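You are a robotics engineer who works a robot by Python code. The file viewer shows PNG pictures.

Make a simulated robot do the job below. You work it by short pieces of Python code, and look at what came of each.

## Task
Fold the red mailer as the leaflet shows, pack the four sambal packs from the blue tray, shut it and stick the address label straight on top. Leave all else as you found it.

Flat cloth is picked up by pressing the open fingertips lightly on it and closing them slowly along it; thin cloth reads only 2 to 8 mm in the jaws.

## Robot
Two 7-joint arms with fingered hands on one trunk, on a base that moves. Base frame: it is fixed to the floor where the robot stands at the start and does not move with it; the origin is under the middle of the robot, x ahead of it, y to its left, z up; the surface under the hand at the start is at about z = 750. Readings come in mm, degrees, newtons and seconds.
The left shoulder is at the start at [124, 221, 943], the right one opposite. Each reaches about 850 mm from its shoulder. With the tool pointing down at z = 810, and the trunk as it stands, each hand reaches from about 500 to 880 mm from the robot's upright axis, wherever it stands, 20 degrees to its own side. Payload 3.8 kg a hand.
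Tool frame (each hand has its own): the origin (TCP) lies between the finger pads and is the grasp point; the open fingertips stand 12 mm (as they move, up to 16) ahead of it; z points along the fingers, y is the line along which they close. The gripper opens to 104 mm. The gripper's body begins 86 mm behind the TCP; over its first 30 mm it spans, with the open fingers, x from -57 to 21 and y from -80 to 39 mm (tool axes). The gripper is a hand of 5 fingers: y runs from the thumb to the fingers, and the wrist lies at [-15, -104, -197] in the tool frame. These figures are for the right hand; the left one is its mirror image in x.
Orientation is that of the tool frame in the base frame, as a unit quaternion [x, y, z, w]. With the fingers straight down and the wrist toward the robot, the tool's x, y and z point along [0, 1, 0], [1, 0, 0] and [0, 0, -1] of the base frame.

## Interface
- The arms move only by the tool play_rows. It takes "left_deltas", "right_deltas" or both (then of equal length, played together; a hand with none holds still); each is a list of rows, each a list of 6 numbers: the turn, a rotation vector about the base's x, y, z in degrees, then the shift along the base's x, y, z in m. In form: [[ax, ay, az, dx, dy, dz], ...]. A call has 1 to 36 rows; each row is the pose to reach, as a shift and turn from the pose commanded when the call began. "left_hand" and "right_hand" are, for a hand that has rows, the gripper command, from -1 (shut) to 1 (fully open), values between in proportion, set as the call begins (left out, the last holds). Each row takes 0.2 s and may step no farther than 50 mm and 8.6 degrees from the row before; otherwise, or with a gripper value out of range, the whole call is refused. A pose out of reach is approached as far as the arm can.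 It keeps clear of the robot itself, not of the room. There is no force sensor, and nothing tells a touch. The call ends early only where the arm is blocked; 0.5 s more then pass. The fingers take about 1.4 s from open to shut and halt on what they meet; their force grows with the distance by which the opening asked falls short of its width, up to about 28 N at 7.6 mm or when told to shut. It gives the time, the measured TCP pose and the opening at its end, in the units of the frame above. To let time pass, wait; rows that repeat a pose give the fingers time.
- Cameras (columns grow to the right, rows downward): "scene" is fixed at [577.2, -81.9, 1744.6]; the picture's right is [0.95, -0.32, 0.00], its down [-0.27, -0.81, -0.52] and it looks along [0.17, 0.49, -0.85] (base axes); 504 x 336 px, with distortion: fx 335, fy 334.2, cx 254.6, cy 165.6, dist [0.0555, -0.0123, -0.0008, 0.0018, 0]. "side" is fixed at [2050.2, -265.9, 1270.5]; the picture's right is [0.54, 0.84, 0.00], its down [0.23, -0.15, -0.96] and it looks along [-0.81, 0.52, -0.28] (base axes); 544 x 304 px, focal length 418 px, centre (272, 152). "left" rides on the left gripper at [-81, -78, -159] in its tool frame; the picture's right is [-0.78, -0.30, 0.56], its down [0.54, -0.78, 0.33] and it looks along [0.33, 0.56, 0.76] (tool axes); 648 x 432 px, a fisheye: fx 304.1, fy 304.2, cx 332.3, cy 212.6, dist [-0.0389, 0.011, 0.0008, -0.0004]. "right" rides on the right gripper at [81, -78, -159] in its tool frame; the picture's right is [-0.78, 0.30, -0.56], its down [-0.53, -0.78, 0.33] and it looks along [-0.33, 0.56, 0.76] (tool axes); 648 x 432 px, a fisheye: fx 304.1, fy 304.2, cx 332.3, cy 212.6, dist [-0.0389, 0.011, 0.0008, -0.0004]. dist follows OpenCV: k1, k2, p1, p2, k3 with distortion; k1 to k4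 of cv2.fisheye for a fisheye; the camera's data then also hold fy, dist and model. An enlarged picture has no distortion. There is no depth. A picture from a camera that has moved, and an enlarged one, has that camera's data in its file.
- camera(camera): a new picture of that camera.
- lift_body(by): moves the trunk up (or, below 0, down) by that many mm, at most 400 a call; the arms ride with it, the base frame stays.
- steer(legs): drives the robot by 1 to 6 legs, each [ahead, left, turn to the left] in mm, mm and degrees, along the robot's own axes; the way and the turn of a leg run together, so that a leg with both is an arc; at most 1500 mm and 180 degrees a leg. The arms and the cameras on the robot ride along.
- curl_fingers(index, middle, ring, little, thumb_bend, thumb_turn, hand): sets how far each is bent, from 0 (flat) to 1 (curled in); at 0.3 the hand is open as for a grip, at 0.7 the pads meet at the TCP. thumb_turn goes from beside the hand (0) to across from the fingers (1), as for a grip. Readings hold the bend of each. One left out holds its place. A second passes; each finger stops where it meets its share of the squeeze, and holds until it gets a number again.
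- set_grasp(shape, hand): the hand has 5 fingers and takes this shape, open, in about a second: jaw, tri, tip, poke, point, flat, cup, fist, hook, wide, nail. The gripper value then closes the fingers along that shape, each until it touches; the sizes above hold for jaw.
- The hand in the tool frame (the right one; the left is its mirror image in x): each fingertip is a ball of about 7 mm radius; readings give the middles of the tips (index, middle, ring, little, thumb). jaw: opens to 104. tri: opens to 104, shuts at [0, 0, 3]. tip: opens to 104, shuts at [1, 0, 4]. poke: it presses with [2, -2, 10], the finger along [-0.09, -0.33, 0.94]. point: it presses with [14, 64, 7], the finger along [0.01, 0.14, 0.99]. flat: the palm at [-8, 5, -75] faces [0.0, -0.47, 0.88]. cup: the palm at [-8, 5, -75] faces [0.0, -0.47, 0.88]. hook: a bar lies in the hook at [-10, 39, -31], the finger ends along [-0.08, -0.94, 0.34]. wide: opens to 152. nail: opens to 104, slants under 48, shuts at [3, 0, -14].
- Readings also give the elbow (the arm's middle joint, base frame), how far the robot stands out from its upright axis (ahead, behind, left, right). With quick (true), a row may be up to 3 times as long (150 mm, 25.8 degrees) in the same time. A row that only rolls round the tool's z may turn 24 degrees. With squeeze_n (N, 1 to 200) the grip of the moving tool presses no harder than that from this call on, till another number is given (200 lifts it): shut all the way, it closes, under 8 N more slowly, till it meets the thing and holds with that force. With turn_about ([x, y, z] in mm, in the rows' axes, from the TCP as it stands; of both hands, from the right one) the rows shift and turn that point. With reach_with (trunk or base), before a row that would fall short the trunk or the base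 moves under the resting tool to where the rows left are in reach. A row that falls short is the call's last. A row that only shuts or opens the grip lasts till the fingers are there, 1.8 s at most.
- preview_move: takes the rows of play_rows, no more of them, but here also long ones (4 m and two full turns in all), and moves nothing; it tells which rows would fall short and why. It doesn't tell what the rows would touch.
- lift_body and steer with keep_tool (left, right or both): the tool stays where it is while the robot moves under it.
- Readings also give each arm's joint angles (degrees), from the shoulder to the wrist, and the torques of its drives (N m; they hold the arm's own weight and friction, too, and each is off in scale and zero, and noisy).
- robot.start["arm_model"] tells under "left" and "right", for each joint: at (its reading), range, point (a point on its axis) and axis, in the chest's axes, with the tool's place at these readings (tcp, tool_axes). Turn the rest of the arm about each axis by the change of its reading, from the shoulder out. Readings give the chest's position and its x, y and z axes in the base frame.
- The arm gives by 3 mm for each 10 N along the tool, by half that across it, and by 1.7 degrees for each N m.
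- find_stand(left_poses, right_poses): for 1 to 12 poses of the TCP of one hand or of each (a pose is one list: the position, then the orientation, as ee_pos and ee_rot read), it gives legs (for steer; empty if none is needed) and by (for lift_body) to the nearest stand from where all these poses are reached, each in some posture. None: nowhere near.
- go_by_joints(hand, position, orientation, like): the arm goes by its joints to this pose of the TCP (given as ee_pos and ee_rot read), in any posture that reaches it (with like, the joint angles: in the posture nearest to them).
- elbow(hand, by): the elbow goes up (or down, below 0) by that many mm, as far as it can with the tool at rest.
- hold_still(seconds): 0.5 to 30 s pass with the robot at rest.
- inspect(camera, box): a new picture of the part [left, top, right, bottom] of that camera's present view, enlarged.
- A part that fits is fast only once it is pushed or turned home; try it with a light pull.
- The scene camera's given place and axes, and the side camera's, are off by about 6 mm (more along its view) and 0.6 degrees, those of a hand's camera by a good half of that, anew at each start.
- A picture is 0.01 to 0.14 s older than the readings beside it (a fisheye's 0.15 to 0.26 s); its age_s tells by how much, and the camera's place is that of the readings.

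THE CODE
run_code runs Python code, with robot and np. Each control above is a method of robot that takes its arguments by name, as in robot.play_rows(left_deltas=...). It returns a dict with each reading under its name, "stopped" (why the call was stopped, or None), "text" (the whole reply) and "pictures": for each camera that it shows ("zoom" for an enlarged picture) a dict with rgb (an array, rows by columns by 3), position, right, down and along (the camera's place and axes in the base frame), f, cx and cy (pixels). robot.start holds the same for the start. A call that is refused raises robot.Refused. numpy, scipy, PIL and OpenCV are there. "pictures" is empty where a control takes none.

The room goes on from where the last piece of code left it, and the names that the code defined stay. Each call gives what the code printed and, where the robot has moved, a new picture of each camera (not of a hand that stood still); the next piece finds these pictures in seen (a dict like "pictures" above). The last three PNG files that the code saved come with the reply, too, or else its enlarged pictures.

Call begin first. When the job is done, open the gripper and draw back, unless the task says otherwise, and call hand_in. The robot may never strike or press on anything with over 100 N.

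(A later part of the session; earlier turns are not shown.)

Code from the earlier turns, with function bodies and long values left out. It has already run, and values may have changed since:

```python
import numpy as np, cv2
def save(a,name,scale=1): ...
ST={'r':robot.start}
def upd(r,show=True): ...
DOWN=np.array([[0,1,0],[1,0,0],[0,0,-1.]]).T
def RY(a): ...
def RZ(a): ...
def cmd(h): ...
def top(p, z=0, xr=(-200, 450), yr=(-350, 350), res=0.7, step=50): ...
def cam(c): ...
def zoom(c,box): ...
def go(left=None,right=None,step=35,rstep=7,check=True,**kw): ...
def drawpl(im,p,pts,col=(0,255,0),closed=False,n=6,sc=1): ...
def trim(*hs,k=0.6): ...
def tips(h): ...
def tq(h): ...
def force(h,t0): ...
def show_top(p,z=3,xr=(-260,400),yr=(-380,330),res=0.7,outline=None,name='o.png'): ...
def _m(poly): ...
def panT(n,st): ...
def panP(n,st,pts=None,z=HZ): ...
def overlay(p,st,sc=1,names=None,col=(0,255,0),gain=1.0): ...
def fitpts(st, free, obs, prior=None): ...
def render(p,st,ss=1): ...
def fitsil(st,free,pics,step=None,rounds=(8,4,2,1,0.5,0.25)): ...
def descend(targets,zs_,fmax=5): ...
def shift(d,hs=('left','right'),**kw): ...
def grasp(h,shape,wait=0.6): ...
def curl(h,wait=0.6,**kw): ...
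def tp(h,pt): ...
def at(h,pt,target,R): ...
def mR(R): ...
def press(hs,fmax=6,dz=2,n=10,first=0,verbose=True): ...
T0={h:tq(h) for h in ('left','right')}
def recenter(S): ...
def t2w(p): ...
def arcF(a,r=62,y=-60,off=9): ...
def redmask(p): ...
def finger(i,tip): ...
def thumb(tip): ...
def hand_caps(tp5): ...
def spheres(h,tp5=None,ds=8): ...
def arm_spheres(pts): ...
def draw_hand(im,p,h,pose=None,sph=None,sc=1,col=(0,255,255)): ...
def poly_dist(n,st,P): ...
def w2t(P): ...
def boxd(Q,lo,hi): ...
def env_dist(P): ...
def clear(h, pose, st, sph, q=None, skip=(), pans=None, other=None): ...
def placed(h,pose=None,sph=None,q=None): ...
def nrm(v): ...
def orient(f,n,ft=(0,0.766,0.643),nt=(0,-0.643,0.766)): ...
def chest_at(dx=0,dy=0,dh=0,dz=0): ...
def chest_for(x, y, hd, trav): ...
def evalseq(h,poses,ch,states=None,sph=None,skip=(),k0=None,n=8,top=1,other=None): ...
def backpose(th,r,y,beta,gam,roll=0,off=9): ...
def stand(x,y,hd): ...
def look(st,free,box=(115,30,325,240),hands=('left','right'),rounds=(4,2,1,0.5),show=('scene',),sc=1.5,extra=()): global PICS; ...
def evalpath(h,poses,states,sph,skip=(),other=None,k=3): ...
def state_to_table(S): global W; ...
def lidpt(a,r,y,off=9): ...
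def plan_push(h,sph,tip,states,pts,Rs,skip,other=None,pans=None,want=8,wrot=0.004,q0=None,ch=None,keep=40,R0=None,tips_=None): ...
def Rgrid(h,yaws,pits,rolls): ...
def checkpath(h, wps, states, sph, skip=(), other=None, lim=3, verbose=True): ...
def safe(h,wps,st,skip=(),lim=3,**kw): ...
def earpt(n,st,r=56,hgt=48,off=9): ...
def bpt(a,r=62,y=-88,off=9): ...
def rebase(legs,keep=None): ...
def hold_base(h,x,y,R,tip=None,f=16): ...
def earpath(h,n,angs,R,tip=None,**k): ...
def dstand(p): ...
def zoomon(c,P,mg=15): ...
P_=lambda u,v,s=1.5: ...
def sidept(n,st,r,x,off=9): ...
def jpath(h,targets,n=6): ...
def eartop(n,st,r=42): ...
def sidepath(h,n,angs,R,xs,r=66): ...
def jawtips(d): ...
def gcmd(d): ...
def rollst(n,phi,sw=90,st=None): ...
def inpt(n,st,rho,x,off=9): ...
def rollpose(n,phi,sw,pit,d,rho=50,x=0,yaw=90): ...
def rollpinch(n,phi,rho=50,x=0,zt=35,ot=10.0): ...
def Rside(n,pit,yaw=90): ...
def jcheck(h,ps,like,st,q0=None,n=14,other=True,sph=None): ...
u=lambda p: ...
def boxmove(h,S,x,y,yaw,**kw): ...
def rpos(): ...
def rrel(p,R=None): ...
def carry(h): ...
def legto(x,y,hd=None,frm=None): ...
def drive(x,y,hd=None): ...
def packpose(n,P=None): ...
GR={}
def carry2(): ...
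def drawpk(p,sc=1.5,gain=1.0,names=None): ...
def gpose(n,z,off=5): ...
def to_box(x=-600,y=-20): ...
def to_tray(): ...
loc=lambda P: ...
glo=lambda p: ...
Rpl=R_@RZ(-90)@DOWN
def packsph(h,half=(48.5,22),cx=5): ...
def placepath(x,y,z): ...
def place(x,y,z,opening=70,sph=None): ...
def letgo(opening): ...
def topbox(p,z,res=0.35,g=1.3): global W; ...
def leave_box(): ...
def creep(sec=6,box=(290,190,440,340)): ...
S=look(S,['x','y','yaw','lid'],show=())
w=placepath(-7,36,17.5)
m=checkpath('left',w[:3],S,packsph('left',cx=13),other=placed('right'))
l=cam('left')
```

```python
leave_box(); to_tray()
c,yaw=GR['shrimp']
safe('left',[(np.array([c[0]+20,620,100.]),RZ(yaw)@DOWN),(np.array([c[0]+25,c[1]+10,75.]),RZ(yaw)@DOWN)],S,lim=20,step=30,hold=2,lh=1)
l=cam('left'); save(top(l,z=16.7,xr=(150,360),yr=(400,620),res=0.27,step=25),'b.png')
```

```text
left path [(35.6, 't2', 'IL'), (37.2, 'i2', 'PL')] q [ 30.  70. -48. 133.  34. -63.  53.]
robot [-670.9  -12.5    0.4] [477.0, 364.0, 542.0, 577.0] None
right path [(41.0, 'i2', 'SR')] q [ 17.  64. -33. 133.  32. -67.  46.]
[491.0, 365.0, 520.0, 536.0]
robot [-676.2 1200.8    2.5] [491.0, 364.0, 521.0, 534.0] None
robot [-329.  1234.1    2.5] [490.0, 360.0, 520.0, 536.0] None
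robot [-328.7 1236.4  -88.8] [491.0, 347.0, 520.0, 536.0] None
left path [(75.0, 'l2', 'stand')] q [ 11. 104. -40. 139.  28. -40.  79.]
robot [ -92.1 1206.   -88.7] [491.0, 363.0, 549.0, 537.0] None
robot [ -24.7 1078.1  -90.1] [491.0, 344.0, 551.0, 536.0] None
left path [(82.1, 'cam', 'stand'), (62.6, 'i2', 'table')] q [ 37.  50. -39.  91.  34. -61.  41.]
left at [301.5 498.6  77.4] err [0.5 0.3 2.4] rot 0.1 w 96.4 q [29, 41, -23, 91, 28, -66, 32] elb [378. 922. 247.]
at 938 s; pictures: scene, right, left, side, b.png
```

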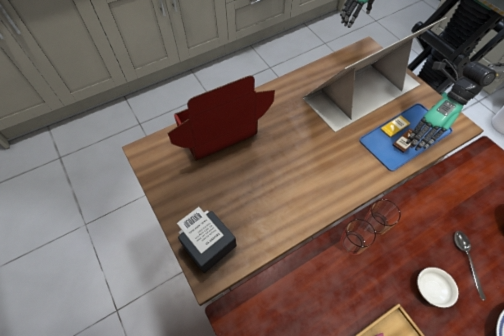

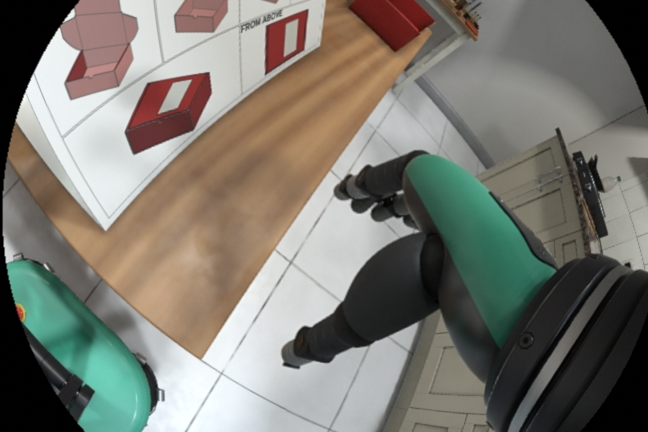

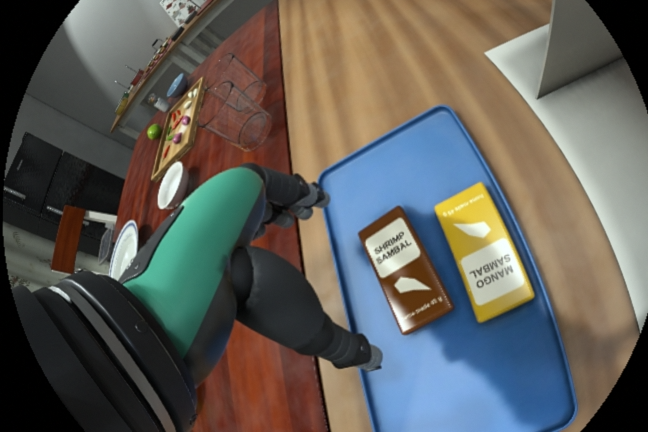

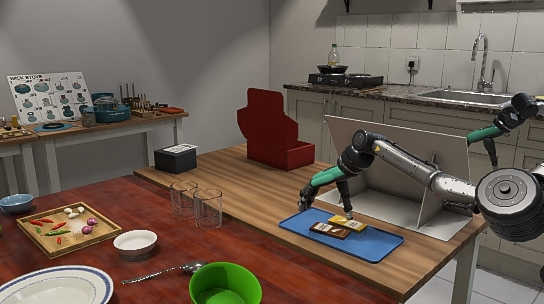

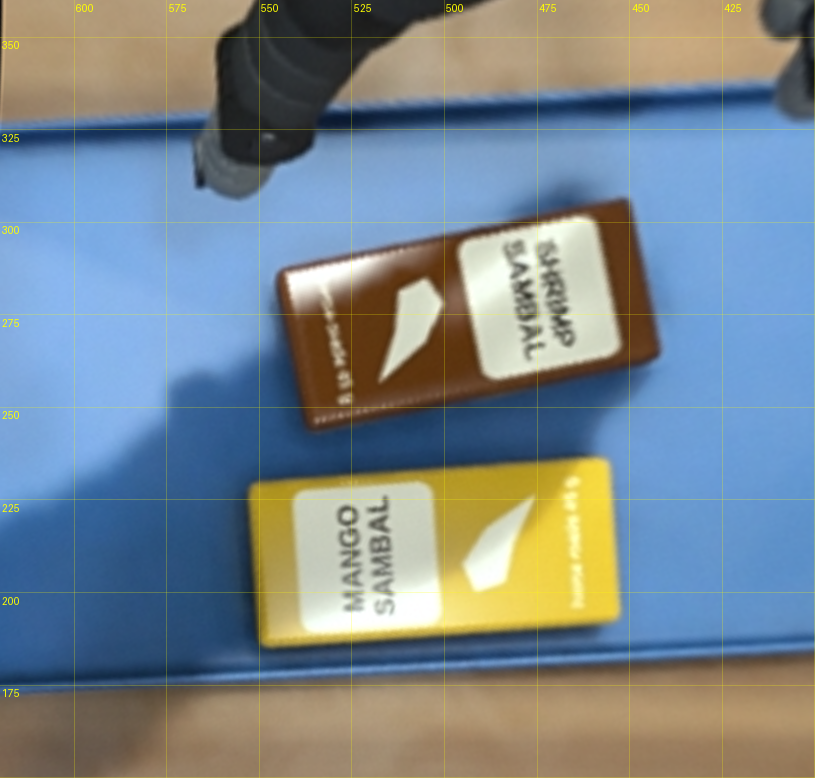

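```python
GR['shrimp']=(np.array([275.1,493.2,16.7]),-78.5); GR['mango']=(np.array([211,502.5,16.7]),-86.5)
grasp('left','wide',1.0)
go(left=gpose('shrimp',55,8),lh=2*114/152-1,step=15,hold=4); print(ST['r']['left_fingertips'])
trim('left'); go(left=gpose('shrimp',32,8),step=8,hold=2)
def tipview(xr,yr,res=0.25,z=16.7):
    l=cam('left'); im=top(l,z=z,xr=xr,yr=yr,res=res,step=25)
    for t in tips('left'): cv2.circle(im,(int((yr[1]-t[1])/res),int((xr[1]-t[0])/res)),int(7.5/res),(0,255,0),1)
    save(im,'b.png')
tipview((170,340),(400,590)); print(tips('left').round(1).tolist())
```

```text
left wide [[-5.8, 83.0, -13.9], [11.3, 83.1, -13.6], [27.2, 82.5, -16.7], [45.8, 77.6, -38.8], [0.1, -82.9, -15.0]] [0.14, 0.16, 0.13, 0.0, 0.0, 1.0]
left at [266.9 491.1  55.8] err [-0.3 -0.5  0.8] rot 0.1 w 114.0 q [30, 36, -26, 89, 22, -66, 35] elb [360. 910. 231.]
[[-5.4, 63.0, 0.3], [10.7, 63.7, 1.0], [27.2, 64.9, -2.0], [42.0, 63.7, -22.7], [-0.2, -64.0, -0.9]]
left at [266.6 491.6  32.6] err [-0.6  0.   0.6] rot 0.1 w 113.8 q [30, 35, -27, 86, 20, -63, 35] elb [354. 913. 228.]
[[274.0, 428.8, 32.3], [289.9, 431.4, 31.6], [306.3, 433.5, 34.6], [320.6, 439.7, 54.4], [253.5, 555.5, 33.6]]
at 945 s; pictures: scene, left, side, b.png
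```

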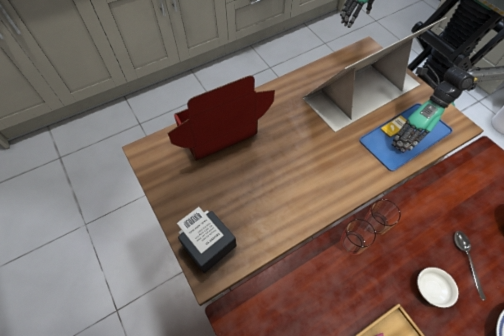

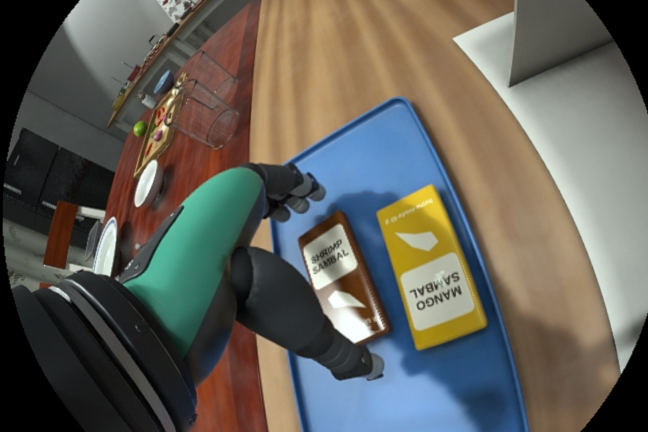

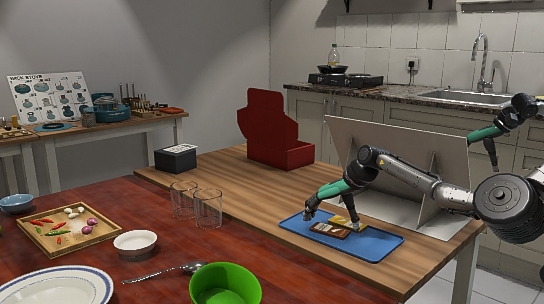

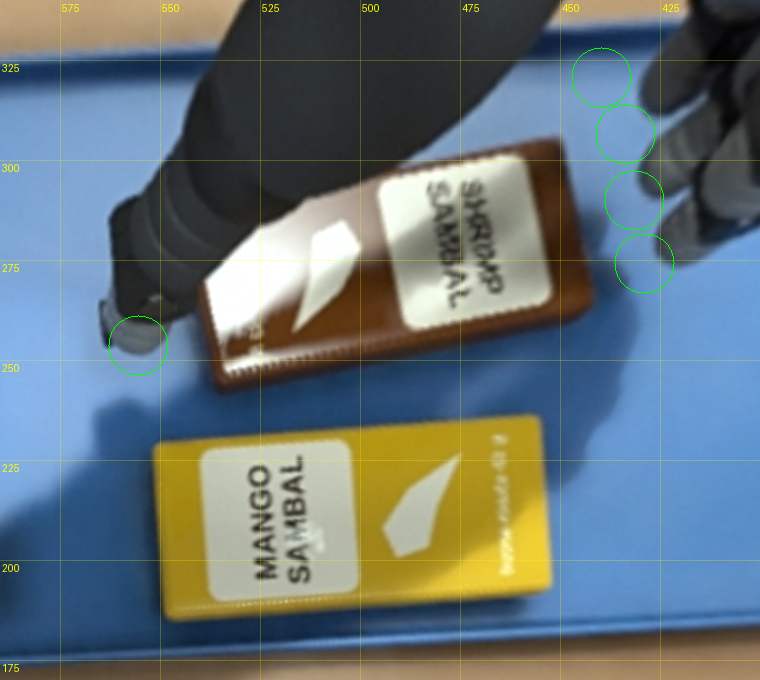

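```python
GR['shrimp']=(np.array([275.1,492.3,16.7]),-78.5)
def grab(n,off,z=15):
    go(left=gpose(n,25,off),step=4,hold=1,quiet=True); T0['left']=tq('left')
    go(left=gpose(n,z,off),step=4,hold=1); print(force('left',T0['left']),tips('left').round(1).tolist())
    go(left=(None,None),lh=-1,squeeze_n=10,hold=5); print(force('left',T0['left']),tips('left').round(1).tolist())
    p,R=cmd('left'); go(left=(p+[0,0,32],None),step=8,hold=2); print(ST['r']['left_fingertips'])
grab('shrimp',8)
save(zoom('side',(295,190,385,260))['rgb'],'b.png',1.5); creep(8,(260,170,460,400))
```

```text
left at [267.4 490.4  14.6] err [ 0.1 -0.3 -0.4] rot 0.1 w 113.8 q [29, 34, -28, 83, 20, -61, 35] elb [347. 913. 219.]
[0.  0.9 1.6] [[274.6, 427.6, 14.3], [290.5, 430.1, 13.6], [306.9, 433.2, 16.5], [321.2, 438.4, 36.4], [254.5, 554.3, 15.6]]
left at [266.5 489.4  17.9] err [-0.7 -1.3  2.9] rot 0.1 w 94.3 q [29, 34, -28, 83, 19, -61, 35] elb [346. 912. 224.]
[-0.6 -1.8  3.2] [[271.6, 433.2, 14.4], [288.7, 437.5, 14.6], [303.8, 440.8, 18.2], [317.3, 450.7, 33.0], [254.1, 544.3, 14.8]]
left at [268.6 491.7  47.1] err [1.3 1.  0.1] rot 0.2 w 93.9 q [31, 36, -28, 87, 22, -65, 36] elb [357. 911. 232.]
[[-6.3, 56.1, 3.6], [11.3, 55.3, 3.4], [26.8, 55.1, -0.2], [42.9, 50.1, -14.8], [-0.3, -54.4, 2.0]]
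95.8
at 958 s; pictures: scene, left, side, b.png, a.png
```

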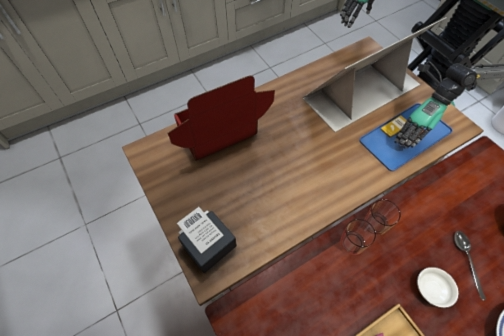

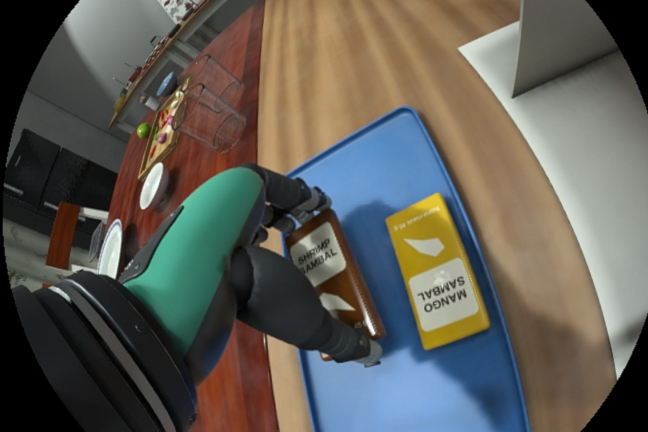

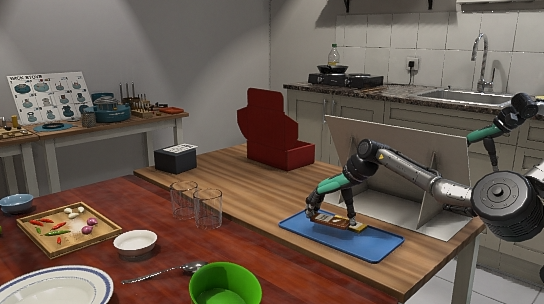

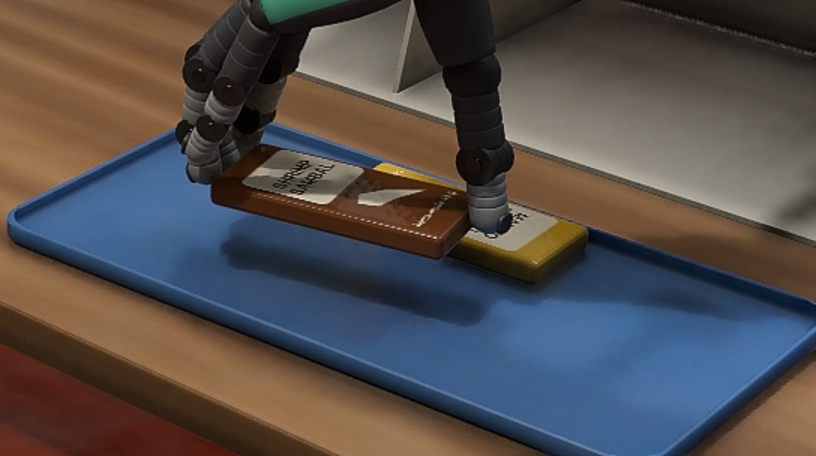

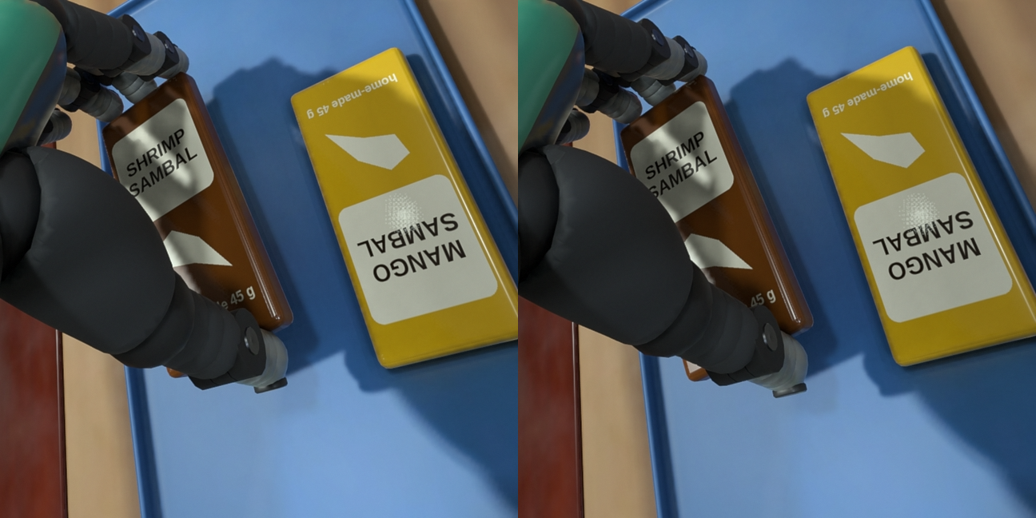

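```python
creep(15,(260,170,460,400)); save(zoom('side',(295,190,385,260))['rgb'],'b.png',1.5); print(ST['r']['left_fingertips'])
```

```text
95.2
[[-6.2, 55.2, 3.7], [10.8, 53.9, 4.5], [28.2, 54.2, 0.4], [42.9, 50.1, -14.8], [0.8, -57.3, 2.0]]
at 973 s; pictures: scene, side, a.png, b.png
```

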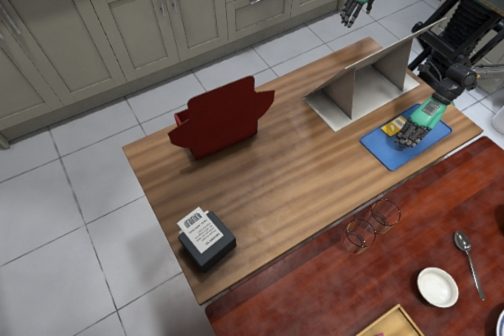

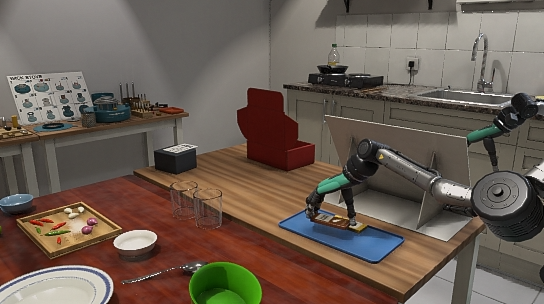

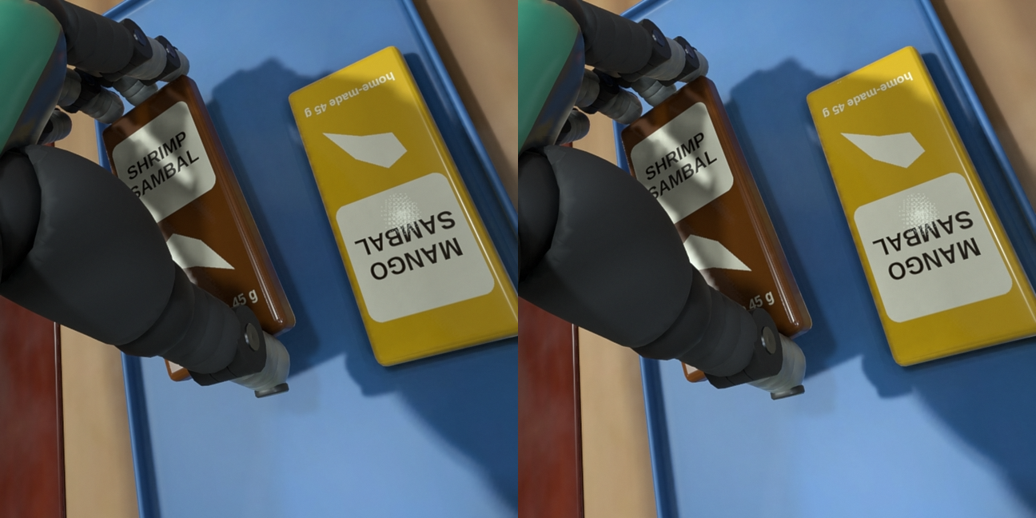

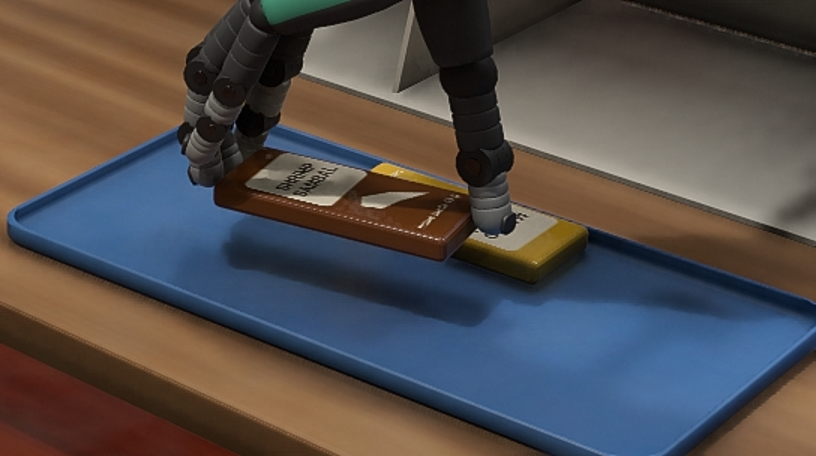

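```python
to_box(-660,-10)
safe('right',[rrel([390,-260,115],RZ(10)@DOWN)],S,lim=10,quiet=True)
drive(-575,-10,0)
S=look(S,['x','y','yaw','lid'],show=())
R_,t_=panT('base',S)
w=[(glo([-50,130,140]),R_@RZ(-50)@DOWN),(glo([-15,20,125]),Rpl),(glo([0,3,70]),Rpl)]
m=checkpath('left',w+[(glo([9,3,32]),Rpl)],S,packsph('left',half=(22,48.5),cx=8),other=placed('right')); assert m>4
go(left=w,step=22,rstep=6,hold=2)
l=cam('left'); save(topbox(l,16),'a.png'); save(overlay(l,S,1.5),'b.png')
```

```text
left path [(49.5, 'm2', 'table'), (61.9, 'cam', 'stand')] q [ 18. 103. -46. 139.  29. -41.  76.]
robot [ -89.3 1208.8  -90.5] [490.0, 367.0, 556.0, 536.0] None
robot [-324.1 1227.7  -90.8] [491.0, 359.0, 555.0, 536.0] None
left path [(54.9, 'l2', 'stand')] q [ 16.  63. -32. 132.  32. -67.  45.]
[491.0, 359.0, 531.0, 535.0]
robot [-327.5 1232.4    2.7] [491.0, 361.0, 531.0, 535.0] None
robot [-675.5 1232.7   -0.5] [490.0, 362.0, 531.0, 536.0] None
robot [-683.1  -11.7   -1.4] [491.0, 361.0, 532.0, 535.0] None
robot [-659.6   -7.1    0.4] [490.0, 371.0, 531.0, 536.0] None
width 95.3
right path [(44.8, 'i2', 'SR')] q [  4.  84. -25. 135.  38. -50.  52.]
robot [-577.    -9.1    0.2] [490.0, 368.0, 531.0, 575.0] None
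{'x': -100.0, 'y': -47.5, 'yaw': -2.5, 'lid': -3.5} cost 6170
left path [(40.3, 'i2', 'PL'), (37.6, 'pack', 'IL'), (22.6, 'palm', 'lid'), (11.3, 'palm', 'lid')] q [ 53.  17. -62.  71.  78. -64. -55.]
left at [-103.5  -44.5   67.9] err [-3.7  0.  -2.1] rot 0.3 w 92.9 q [48, 16, -51, 79, 70, -74, -51] elb [-336.  272.  246.]
at 1005 s; pictures: scene, right, left, side, a.png, b.png
```

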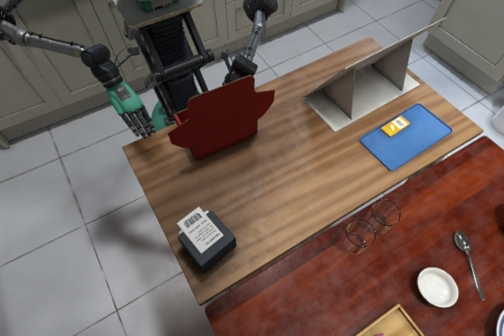

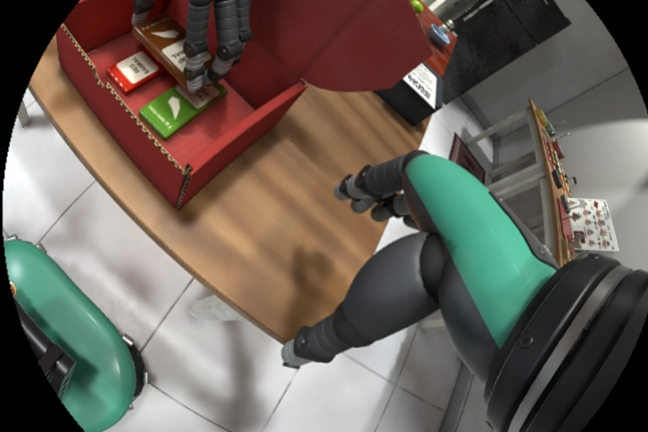

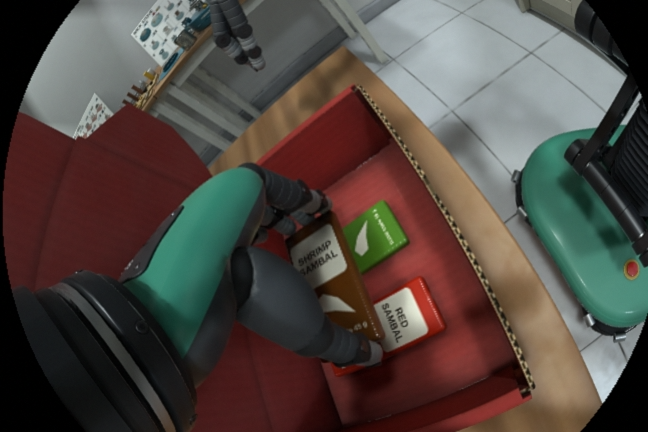

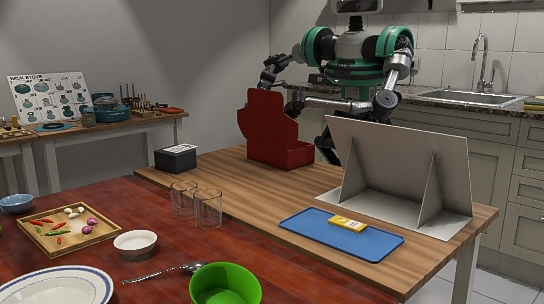

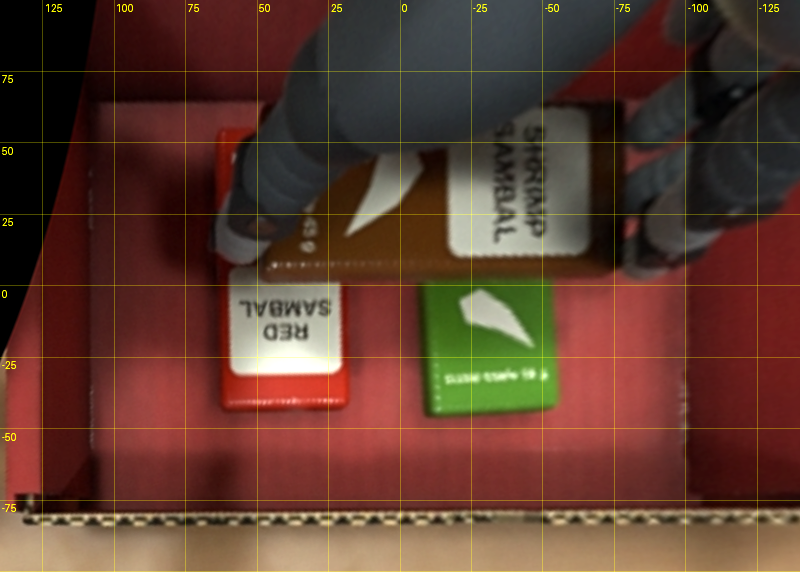

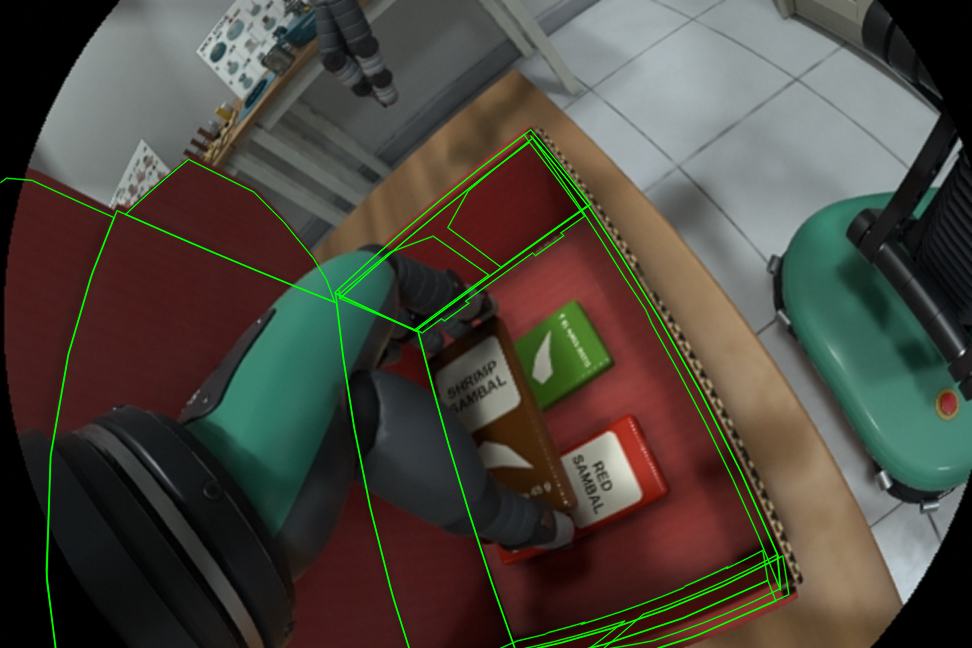

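```python
def setdown(x,y,z,openw=112):
    trim('left'); go(left=(glo([x,y,z+16]),Rpl),step=10,hold=1,quiet=True); trim('left'); go(left=(glo([x,y,z+7]),Rpl),step=4,hold=1,quiet=True); T0['left']=tq('left')
    go(left=(glo([x,y,z]),Rpl),step=3,hold=1); print(force('left',T0['left']),loc(tips('left')).round(1).tolist())
    go(left=(None,None),lh=2*openw/152-1,hold=3,quiet=True)
    p,R=cmd('left'); go(left=(p+[0,0,22],None),step=8,quiet=True); go(left=(glo([-15,25,125]),None),step=25,hold=2,quiet=True)
    l=cam('left'); save(topbox(l,29),'a.png')
setdown(12,4,30.5)
```

```text
left at [-89.1 -42.1  30.4] err [-1.2  1.9 -0.1] rot 0.3 w 93.4 q [48, 14, -52, 71, 70, -70, -58] elb [-336.  254.  240.]
[-0.5 -0.  -0.5] [[5.5, -47.9, 26.7], [21.4, -47.2, 26.1], [38.0, -47.0, 29.2], [53.8, -44.0, 45.5], [10.7, 62.1, 28.0]]
at 1012 s; pictures: scene, left, side, a.png
```

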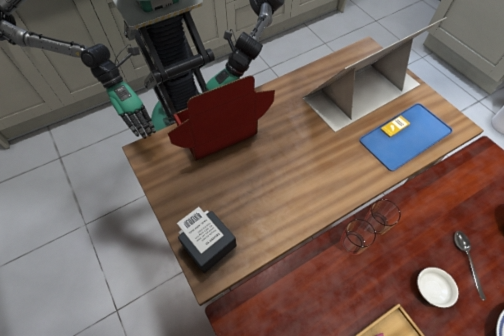

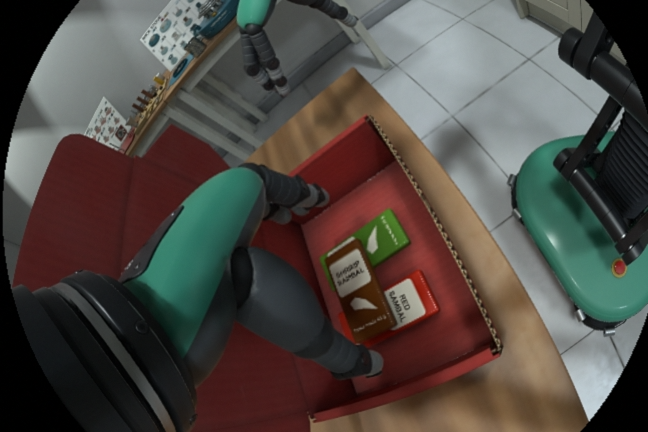

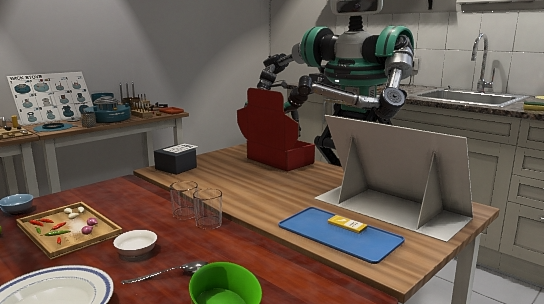

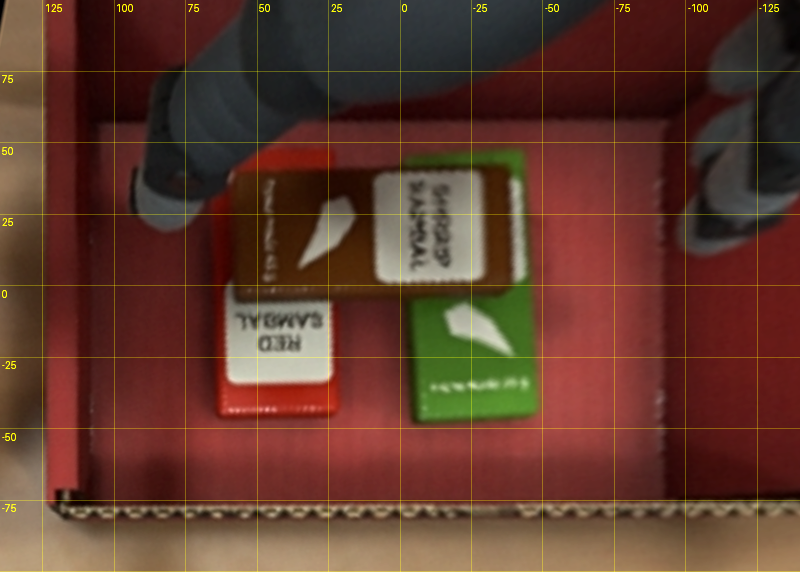

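```python
leave_box(); to_tray()
c,yaw=GR['mango']
safe('left',[(np.array([c[0]+70,620,100.]),RZ(yaw)@DOWN),(np.array([c[0]+35,c[1]+5,65.]),RZ(yaw)@DOWN)],S,lim=20,step=30,hold=2,lh=2*114/152-1,quiet=True)
safe('left',[gpose('mango',42,6)],S,lim=15,step=12,hold=2,quiet=True); trim('left'); go(left=gpose('mango',32,6),step=6,hold=2)
tipview((150,300),(400,600)); print(tips('left').round(1).tolist())
```

```text
left path [(38.1, 'l2', 'lid'), (38.0, 'i2', 'PL')] q [ 30.  71. -48. 133.  34. -62.  53.]
robot [-672.1  -11.5    0. ] [495.0, 367.0, 538.0, 575.0] None
right path [(43.3, 'i2', 'SR')] q [ 14.  64. -31. 134.  32. -67.  47.]
[492.0, 367.0, 523.0, 525.0]
robot [-627.6 1237.7   -3.1] [492.0, 367.0, 523.0, 525.0] None
robot [-337.5 1235.    -3.5] [493.0, 365.0, 523.0, 525.0] None
robot [-327.3 1235.1  -90.2] [492.0, 349.0, 522.0, 525.0] None
left path [(52.1, 'r2', 'stand')] q [ 11. 104. -40. 139.  29. -40.  79.]
robot [ -92.3 1211.6  -89.8] [481.0, 349.0, 551.0, 524.0] None
robot [ -24.2 1084.4  -89.9] [482.0, 387.0, 550.0, 525.0] None
left path [(76.8, 'cam', 'stand'), (50.9, 'cam', 'stand')] q [ 38.  47. -42.  93.  33. -61.  39.]
left path [(26.7, 'cam', 'stand')] q [ 34.  36. -37.  89.  24. -63.  37.]
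left at [204.8 502.   32.5] err [-0.2 -0.1  0.5] rot 0.3 w 113.5 q [30, 31, -31, 88, 20, -64, 32] elb [337. 913. 217.]
[[202.8, 440.8, 31.1], [219.2, 439.2, 31.8], [236.4, 438.3, 35.4], [252.2, 442.5, 54.3], [200.6, 566.3, 34.9]]
at 1044 s; pictures: scene, right, left, side, b.png
```

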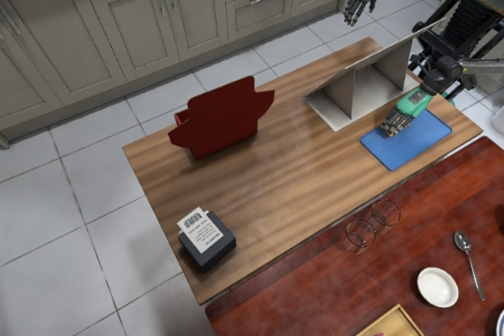

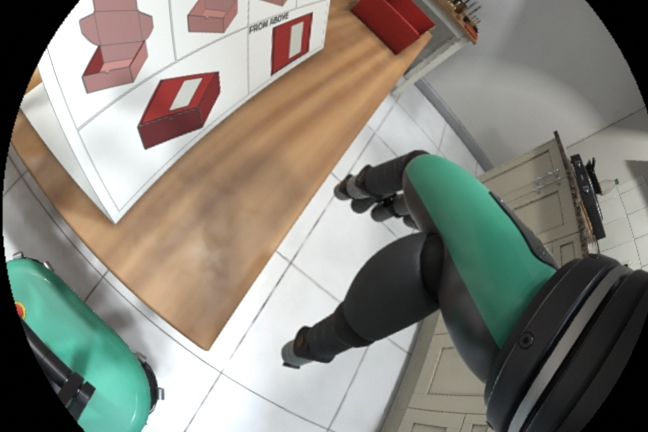

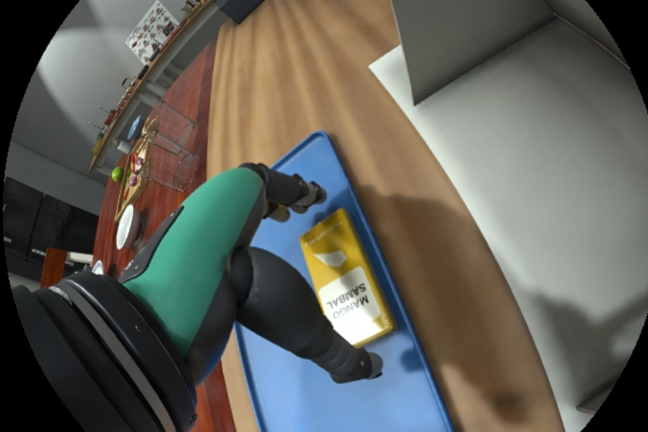

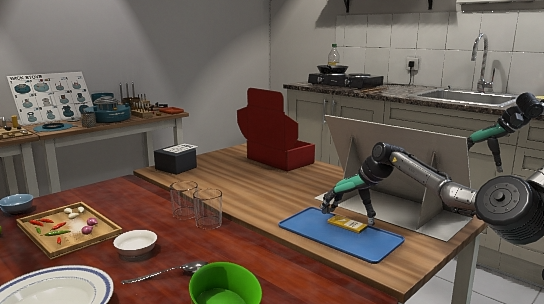

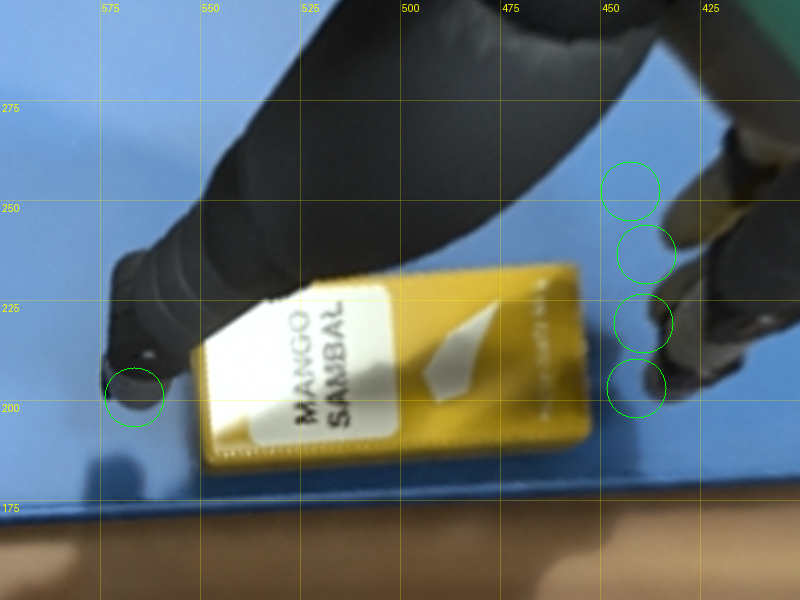

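```python
GR['mango']=(np.array([209.5,502.5,16.7]),-86.3)
grab('mango',8)
p,R=cmd('left'); go(left=(p+[45,0,0],None),step=15,hold=10,quiet=True)
save(zoom('side',(295,190,385,260))['rgb'],'b.png',1.5); creep(10,(260,170,460,400))
```

```text
left at [199.9 503.2  15.7] err [-1.6  1.2  0.7] rot 0.4 w 113.5 q [30, 30, -32, 86, 19, -62, 32] elb [330. 915. 216.]
[-0.2  0.7  0.3] [[197.9, 442.0, 14.3], [214.4, 440.4, 15.0], [231.5, 439.5, 18.6], [247.4, 443.7, 37.5], [195.8, 567.5, 18.1]]
left at [200.9 502.4  16.4] err [-0.6  0.4  1.4] rot 0.4 w 93.7 q [30, 30, -32, 86, 19, -62, 32] elb [328. 914. 218.]
[1.  3.8 5.2] [[197.8, 452.0, 12.0], [215.2, 453.5, 12.9], [232.0, 453.7, 16.5], [246.9, 459.2, 29.9], [196.6, 562.1, 15.2]]
left at [201.2 502.7  48.5] err [-0.4  0.7  1.5] rot 0.2 w 94.1 q [31, 31, -31, 90, 21, -66, 32] elb [337. 910. 224.]
[[-6.4, 50.7, 3.5], [11.0, 51.2, 3.8], [28.2, 50.4, -0.3], [43.4, 45.7, -13.8], [0.5, -60.2, 0.7]]
92.9
at 1062 s; pictures: scene, left, side, b.png, a.png
```

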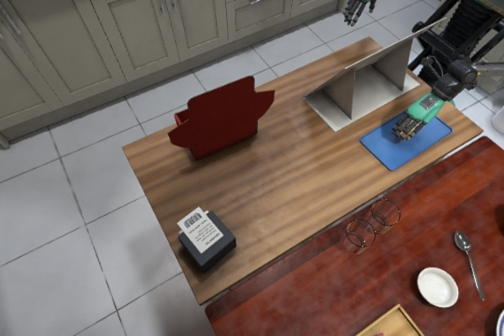

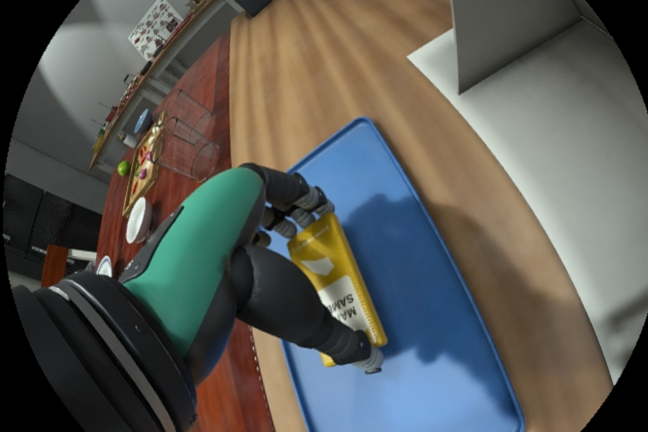

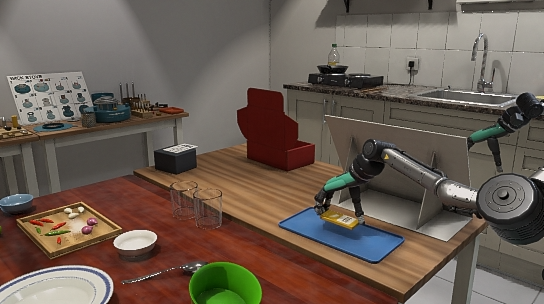

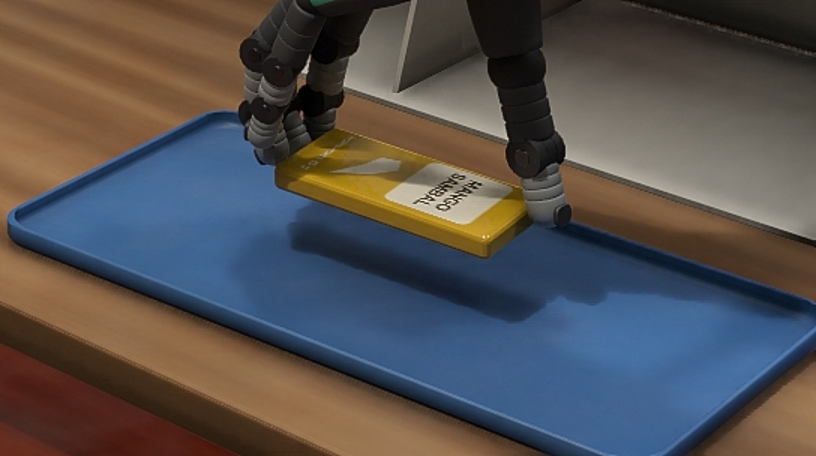

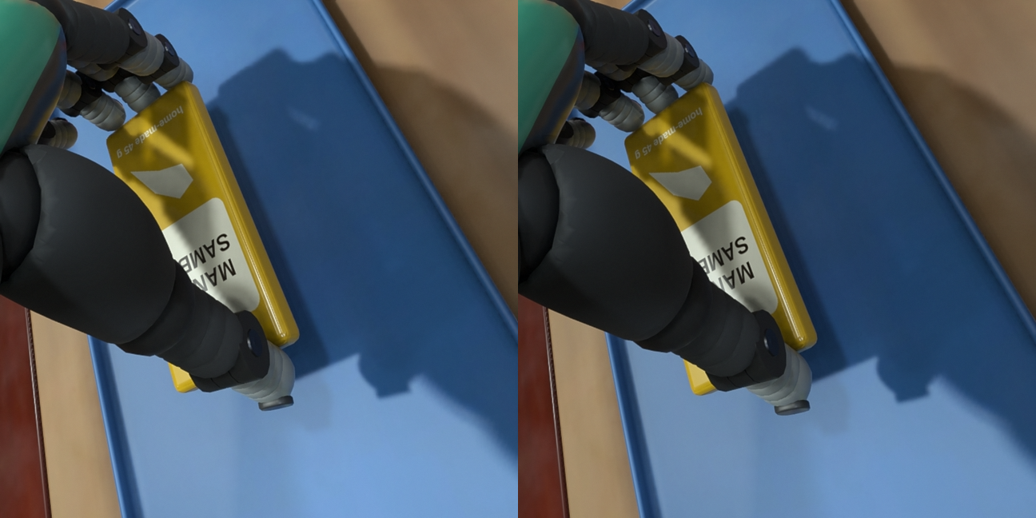

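```python
print(ST['r']['left_fingertips']); creep(20,(320,290,420,390)); print(ST['r']['left_fingertips'])
save(zoom('side',(335,200,375,230))['rgb'],'b.png',1.5)
```

```text
[[-6.4, 50.6, 4.2], [11.4, 50.0, 2.2], [27.3, 49.9, 0.1], [43.4, 45.7, -13.8], [-0.2, -60.3, 1.0]]
92.7
[[-5.5, 49.2, 3.8], [11.4, 50.0, 2.2], [27.3, 49.9, 0.1], [43.4, 45.7, -13.8], [-0.6, -61.2, 0.2]]
at 1082 s; pictures: scene, side, a.png, b.png
```

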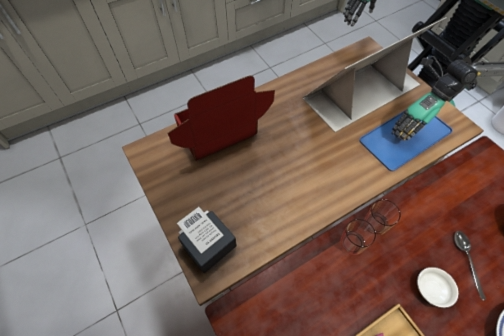

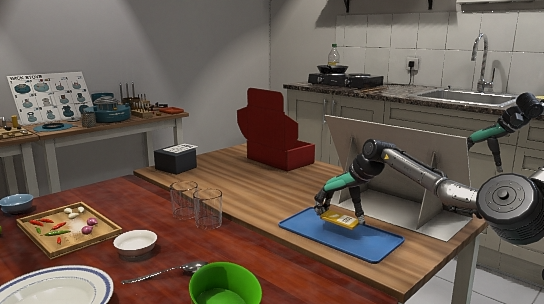

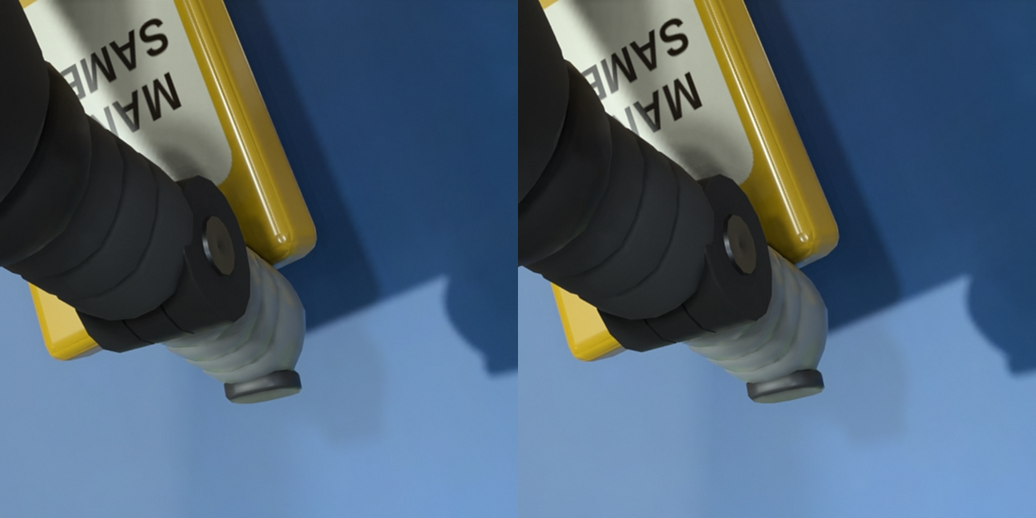

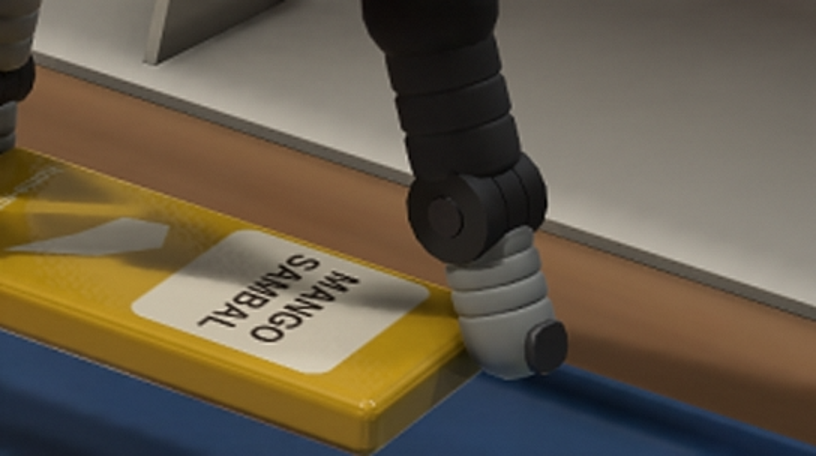

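```python
p,R=cmd('left'); go(left=(np.array([p[0],p[1],24]),None),step=8,hold=1,quiet=True); go(left=(np.array([p[0],p[1],17]),None),step=3,hold=1,quiet=True)
go(left=(None,None),lh=2*116/152-1,hold=3,quiet=True); go(left=(np.array([p[0],p[1]+3,32]),None),step=8,hold=2)
tipview((190,340),(400,600)); print(tips('left').round(1).tolist())
```

```text
left at [244.9 505.9  34. ] err [-1.7  0.9  2. ] rot 0.5 w 113.0 q [29, 36, -28, 88, 25, -61, 29] elb [360. 923. 226.]
[[242.7, 445.5, 31.5], [259.7, 441.6, 32.8], [276.2, 442.2, 36.5], [291.2, 446.6, 57.6], [239.5, 570.7, 35.9]]
at 1086 s; pictures: scene, left, side, b.png
```

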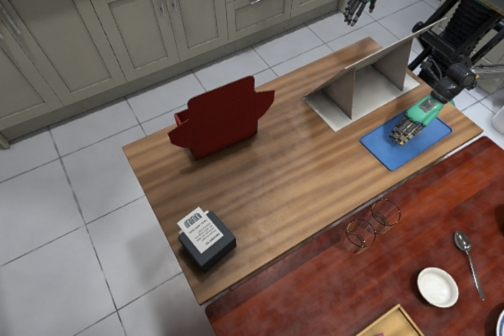

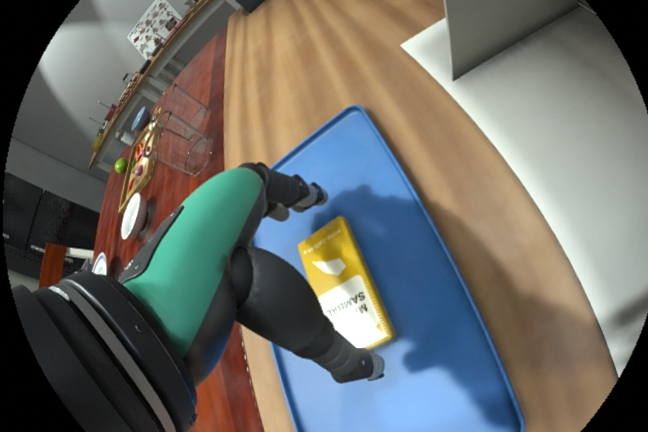

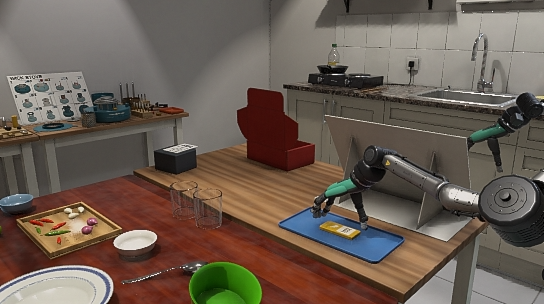

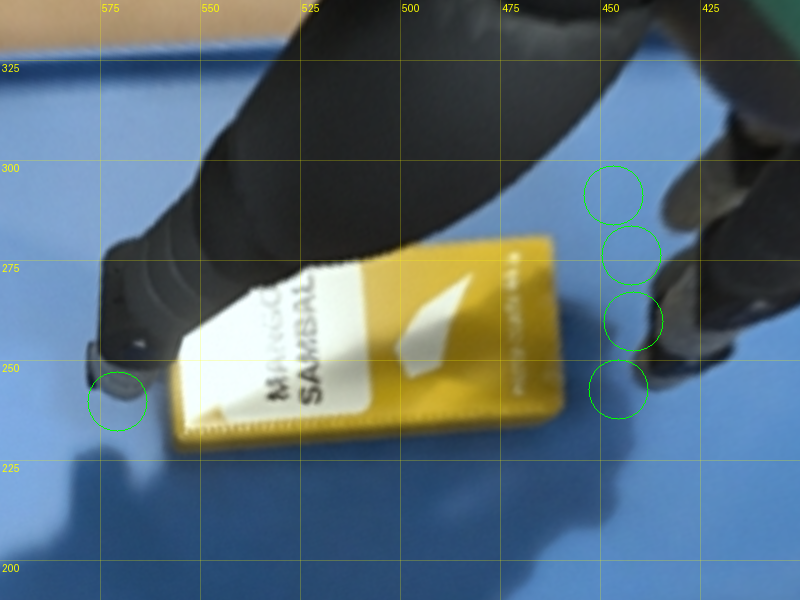

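```python
Rg=RZ(-86.3)@RY(-2)@DOWN; pg=np.array([249.3,510.5,0])
trim('left'); go(left=(pg+[0,0,25],Rg),step=4,hold=1,quiet=True); trim('left'); T0['left']=tq('left')
go(left=(pg+[0,0,14],Rg),step=4,hold=1); print(force('left',T0['left']),tips('left').round(1).tolist())
go(left=(None,None),lh=-1,squeeze_n=10,hold=5); print(force('left',T0['left']),tips('left').round(1).tolist())
go(left=(pg+[0,0,47],Rg),step=8,hold=12); print(ST['r']['left_fingertips'])
creep(15,(260,170,460,400)); print(ST['r']['left_fingertips'])
save(zoom('side',(315,195,380,240))['rgb'],'b.png',1.5)
```

```text
left at [250.8 510.9  13.7] err [ 1.5  0.4 -0.3] rot 0.3 w 113.0 q [25, 36, -28, 89, 22, -56, 30] elb [359. 938. 223.]
[0.8 0.9 1.2] [[249.0, 450.4, 13.9], [266.0, 446.7, 15.5], [282.5, 447.6, 19.2], [297.4, 453.0, 40.2], [247.4, 575.9, 12.9]]
left at [250.7 509.5  16.1] err [ 1.4 -1.   2.1] rot 0.1 w 95.7 q [26, 36, -28, 89, 22, -57, 30] elb [358. 935. 221.]
[1.  3.8 5.8] [[248.3, 456.6, 14.5], [264.6, 457.4, 13.7], [282.1, 459.8, 18.3], [296.9, 464.0, 33.1], [246.7, 569.7, 13.2]]
left at [249.6 509.8  46.1] err [ 0.3 -0.7 -0.9] rot 0.4 w 93.5 q [26, 38, -27, 93, 24, -61, 31] elb [365. 936. 229.]
[[-6.1, 53.0, 4.9], [10.6, 52.8, 4.2], [28.0, 52.4, 1.0], [43.2, 48.9, -15.3], [-0.2, -60.4, 0.8]]
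97.2
[[-6.1, 53.0, 4.9], [10.6, 52.8, 4.2], [28.0, 52.4, 1.0], [43.2, 48.9, -15.3], [-0.2, -60.4, 0.8]]
at 1109 s; pictures: scene, left, side, a.png, b.png
```

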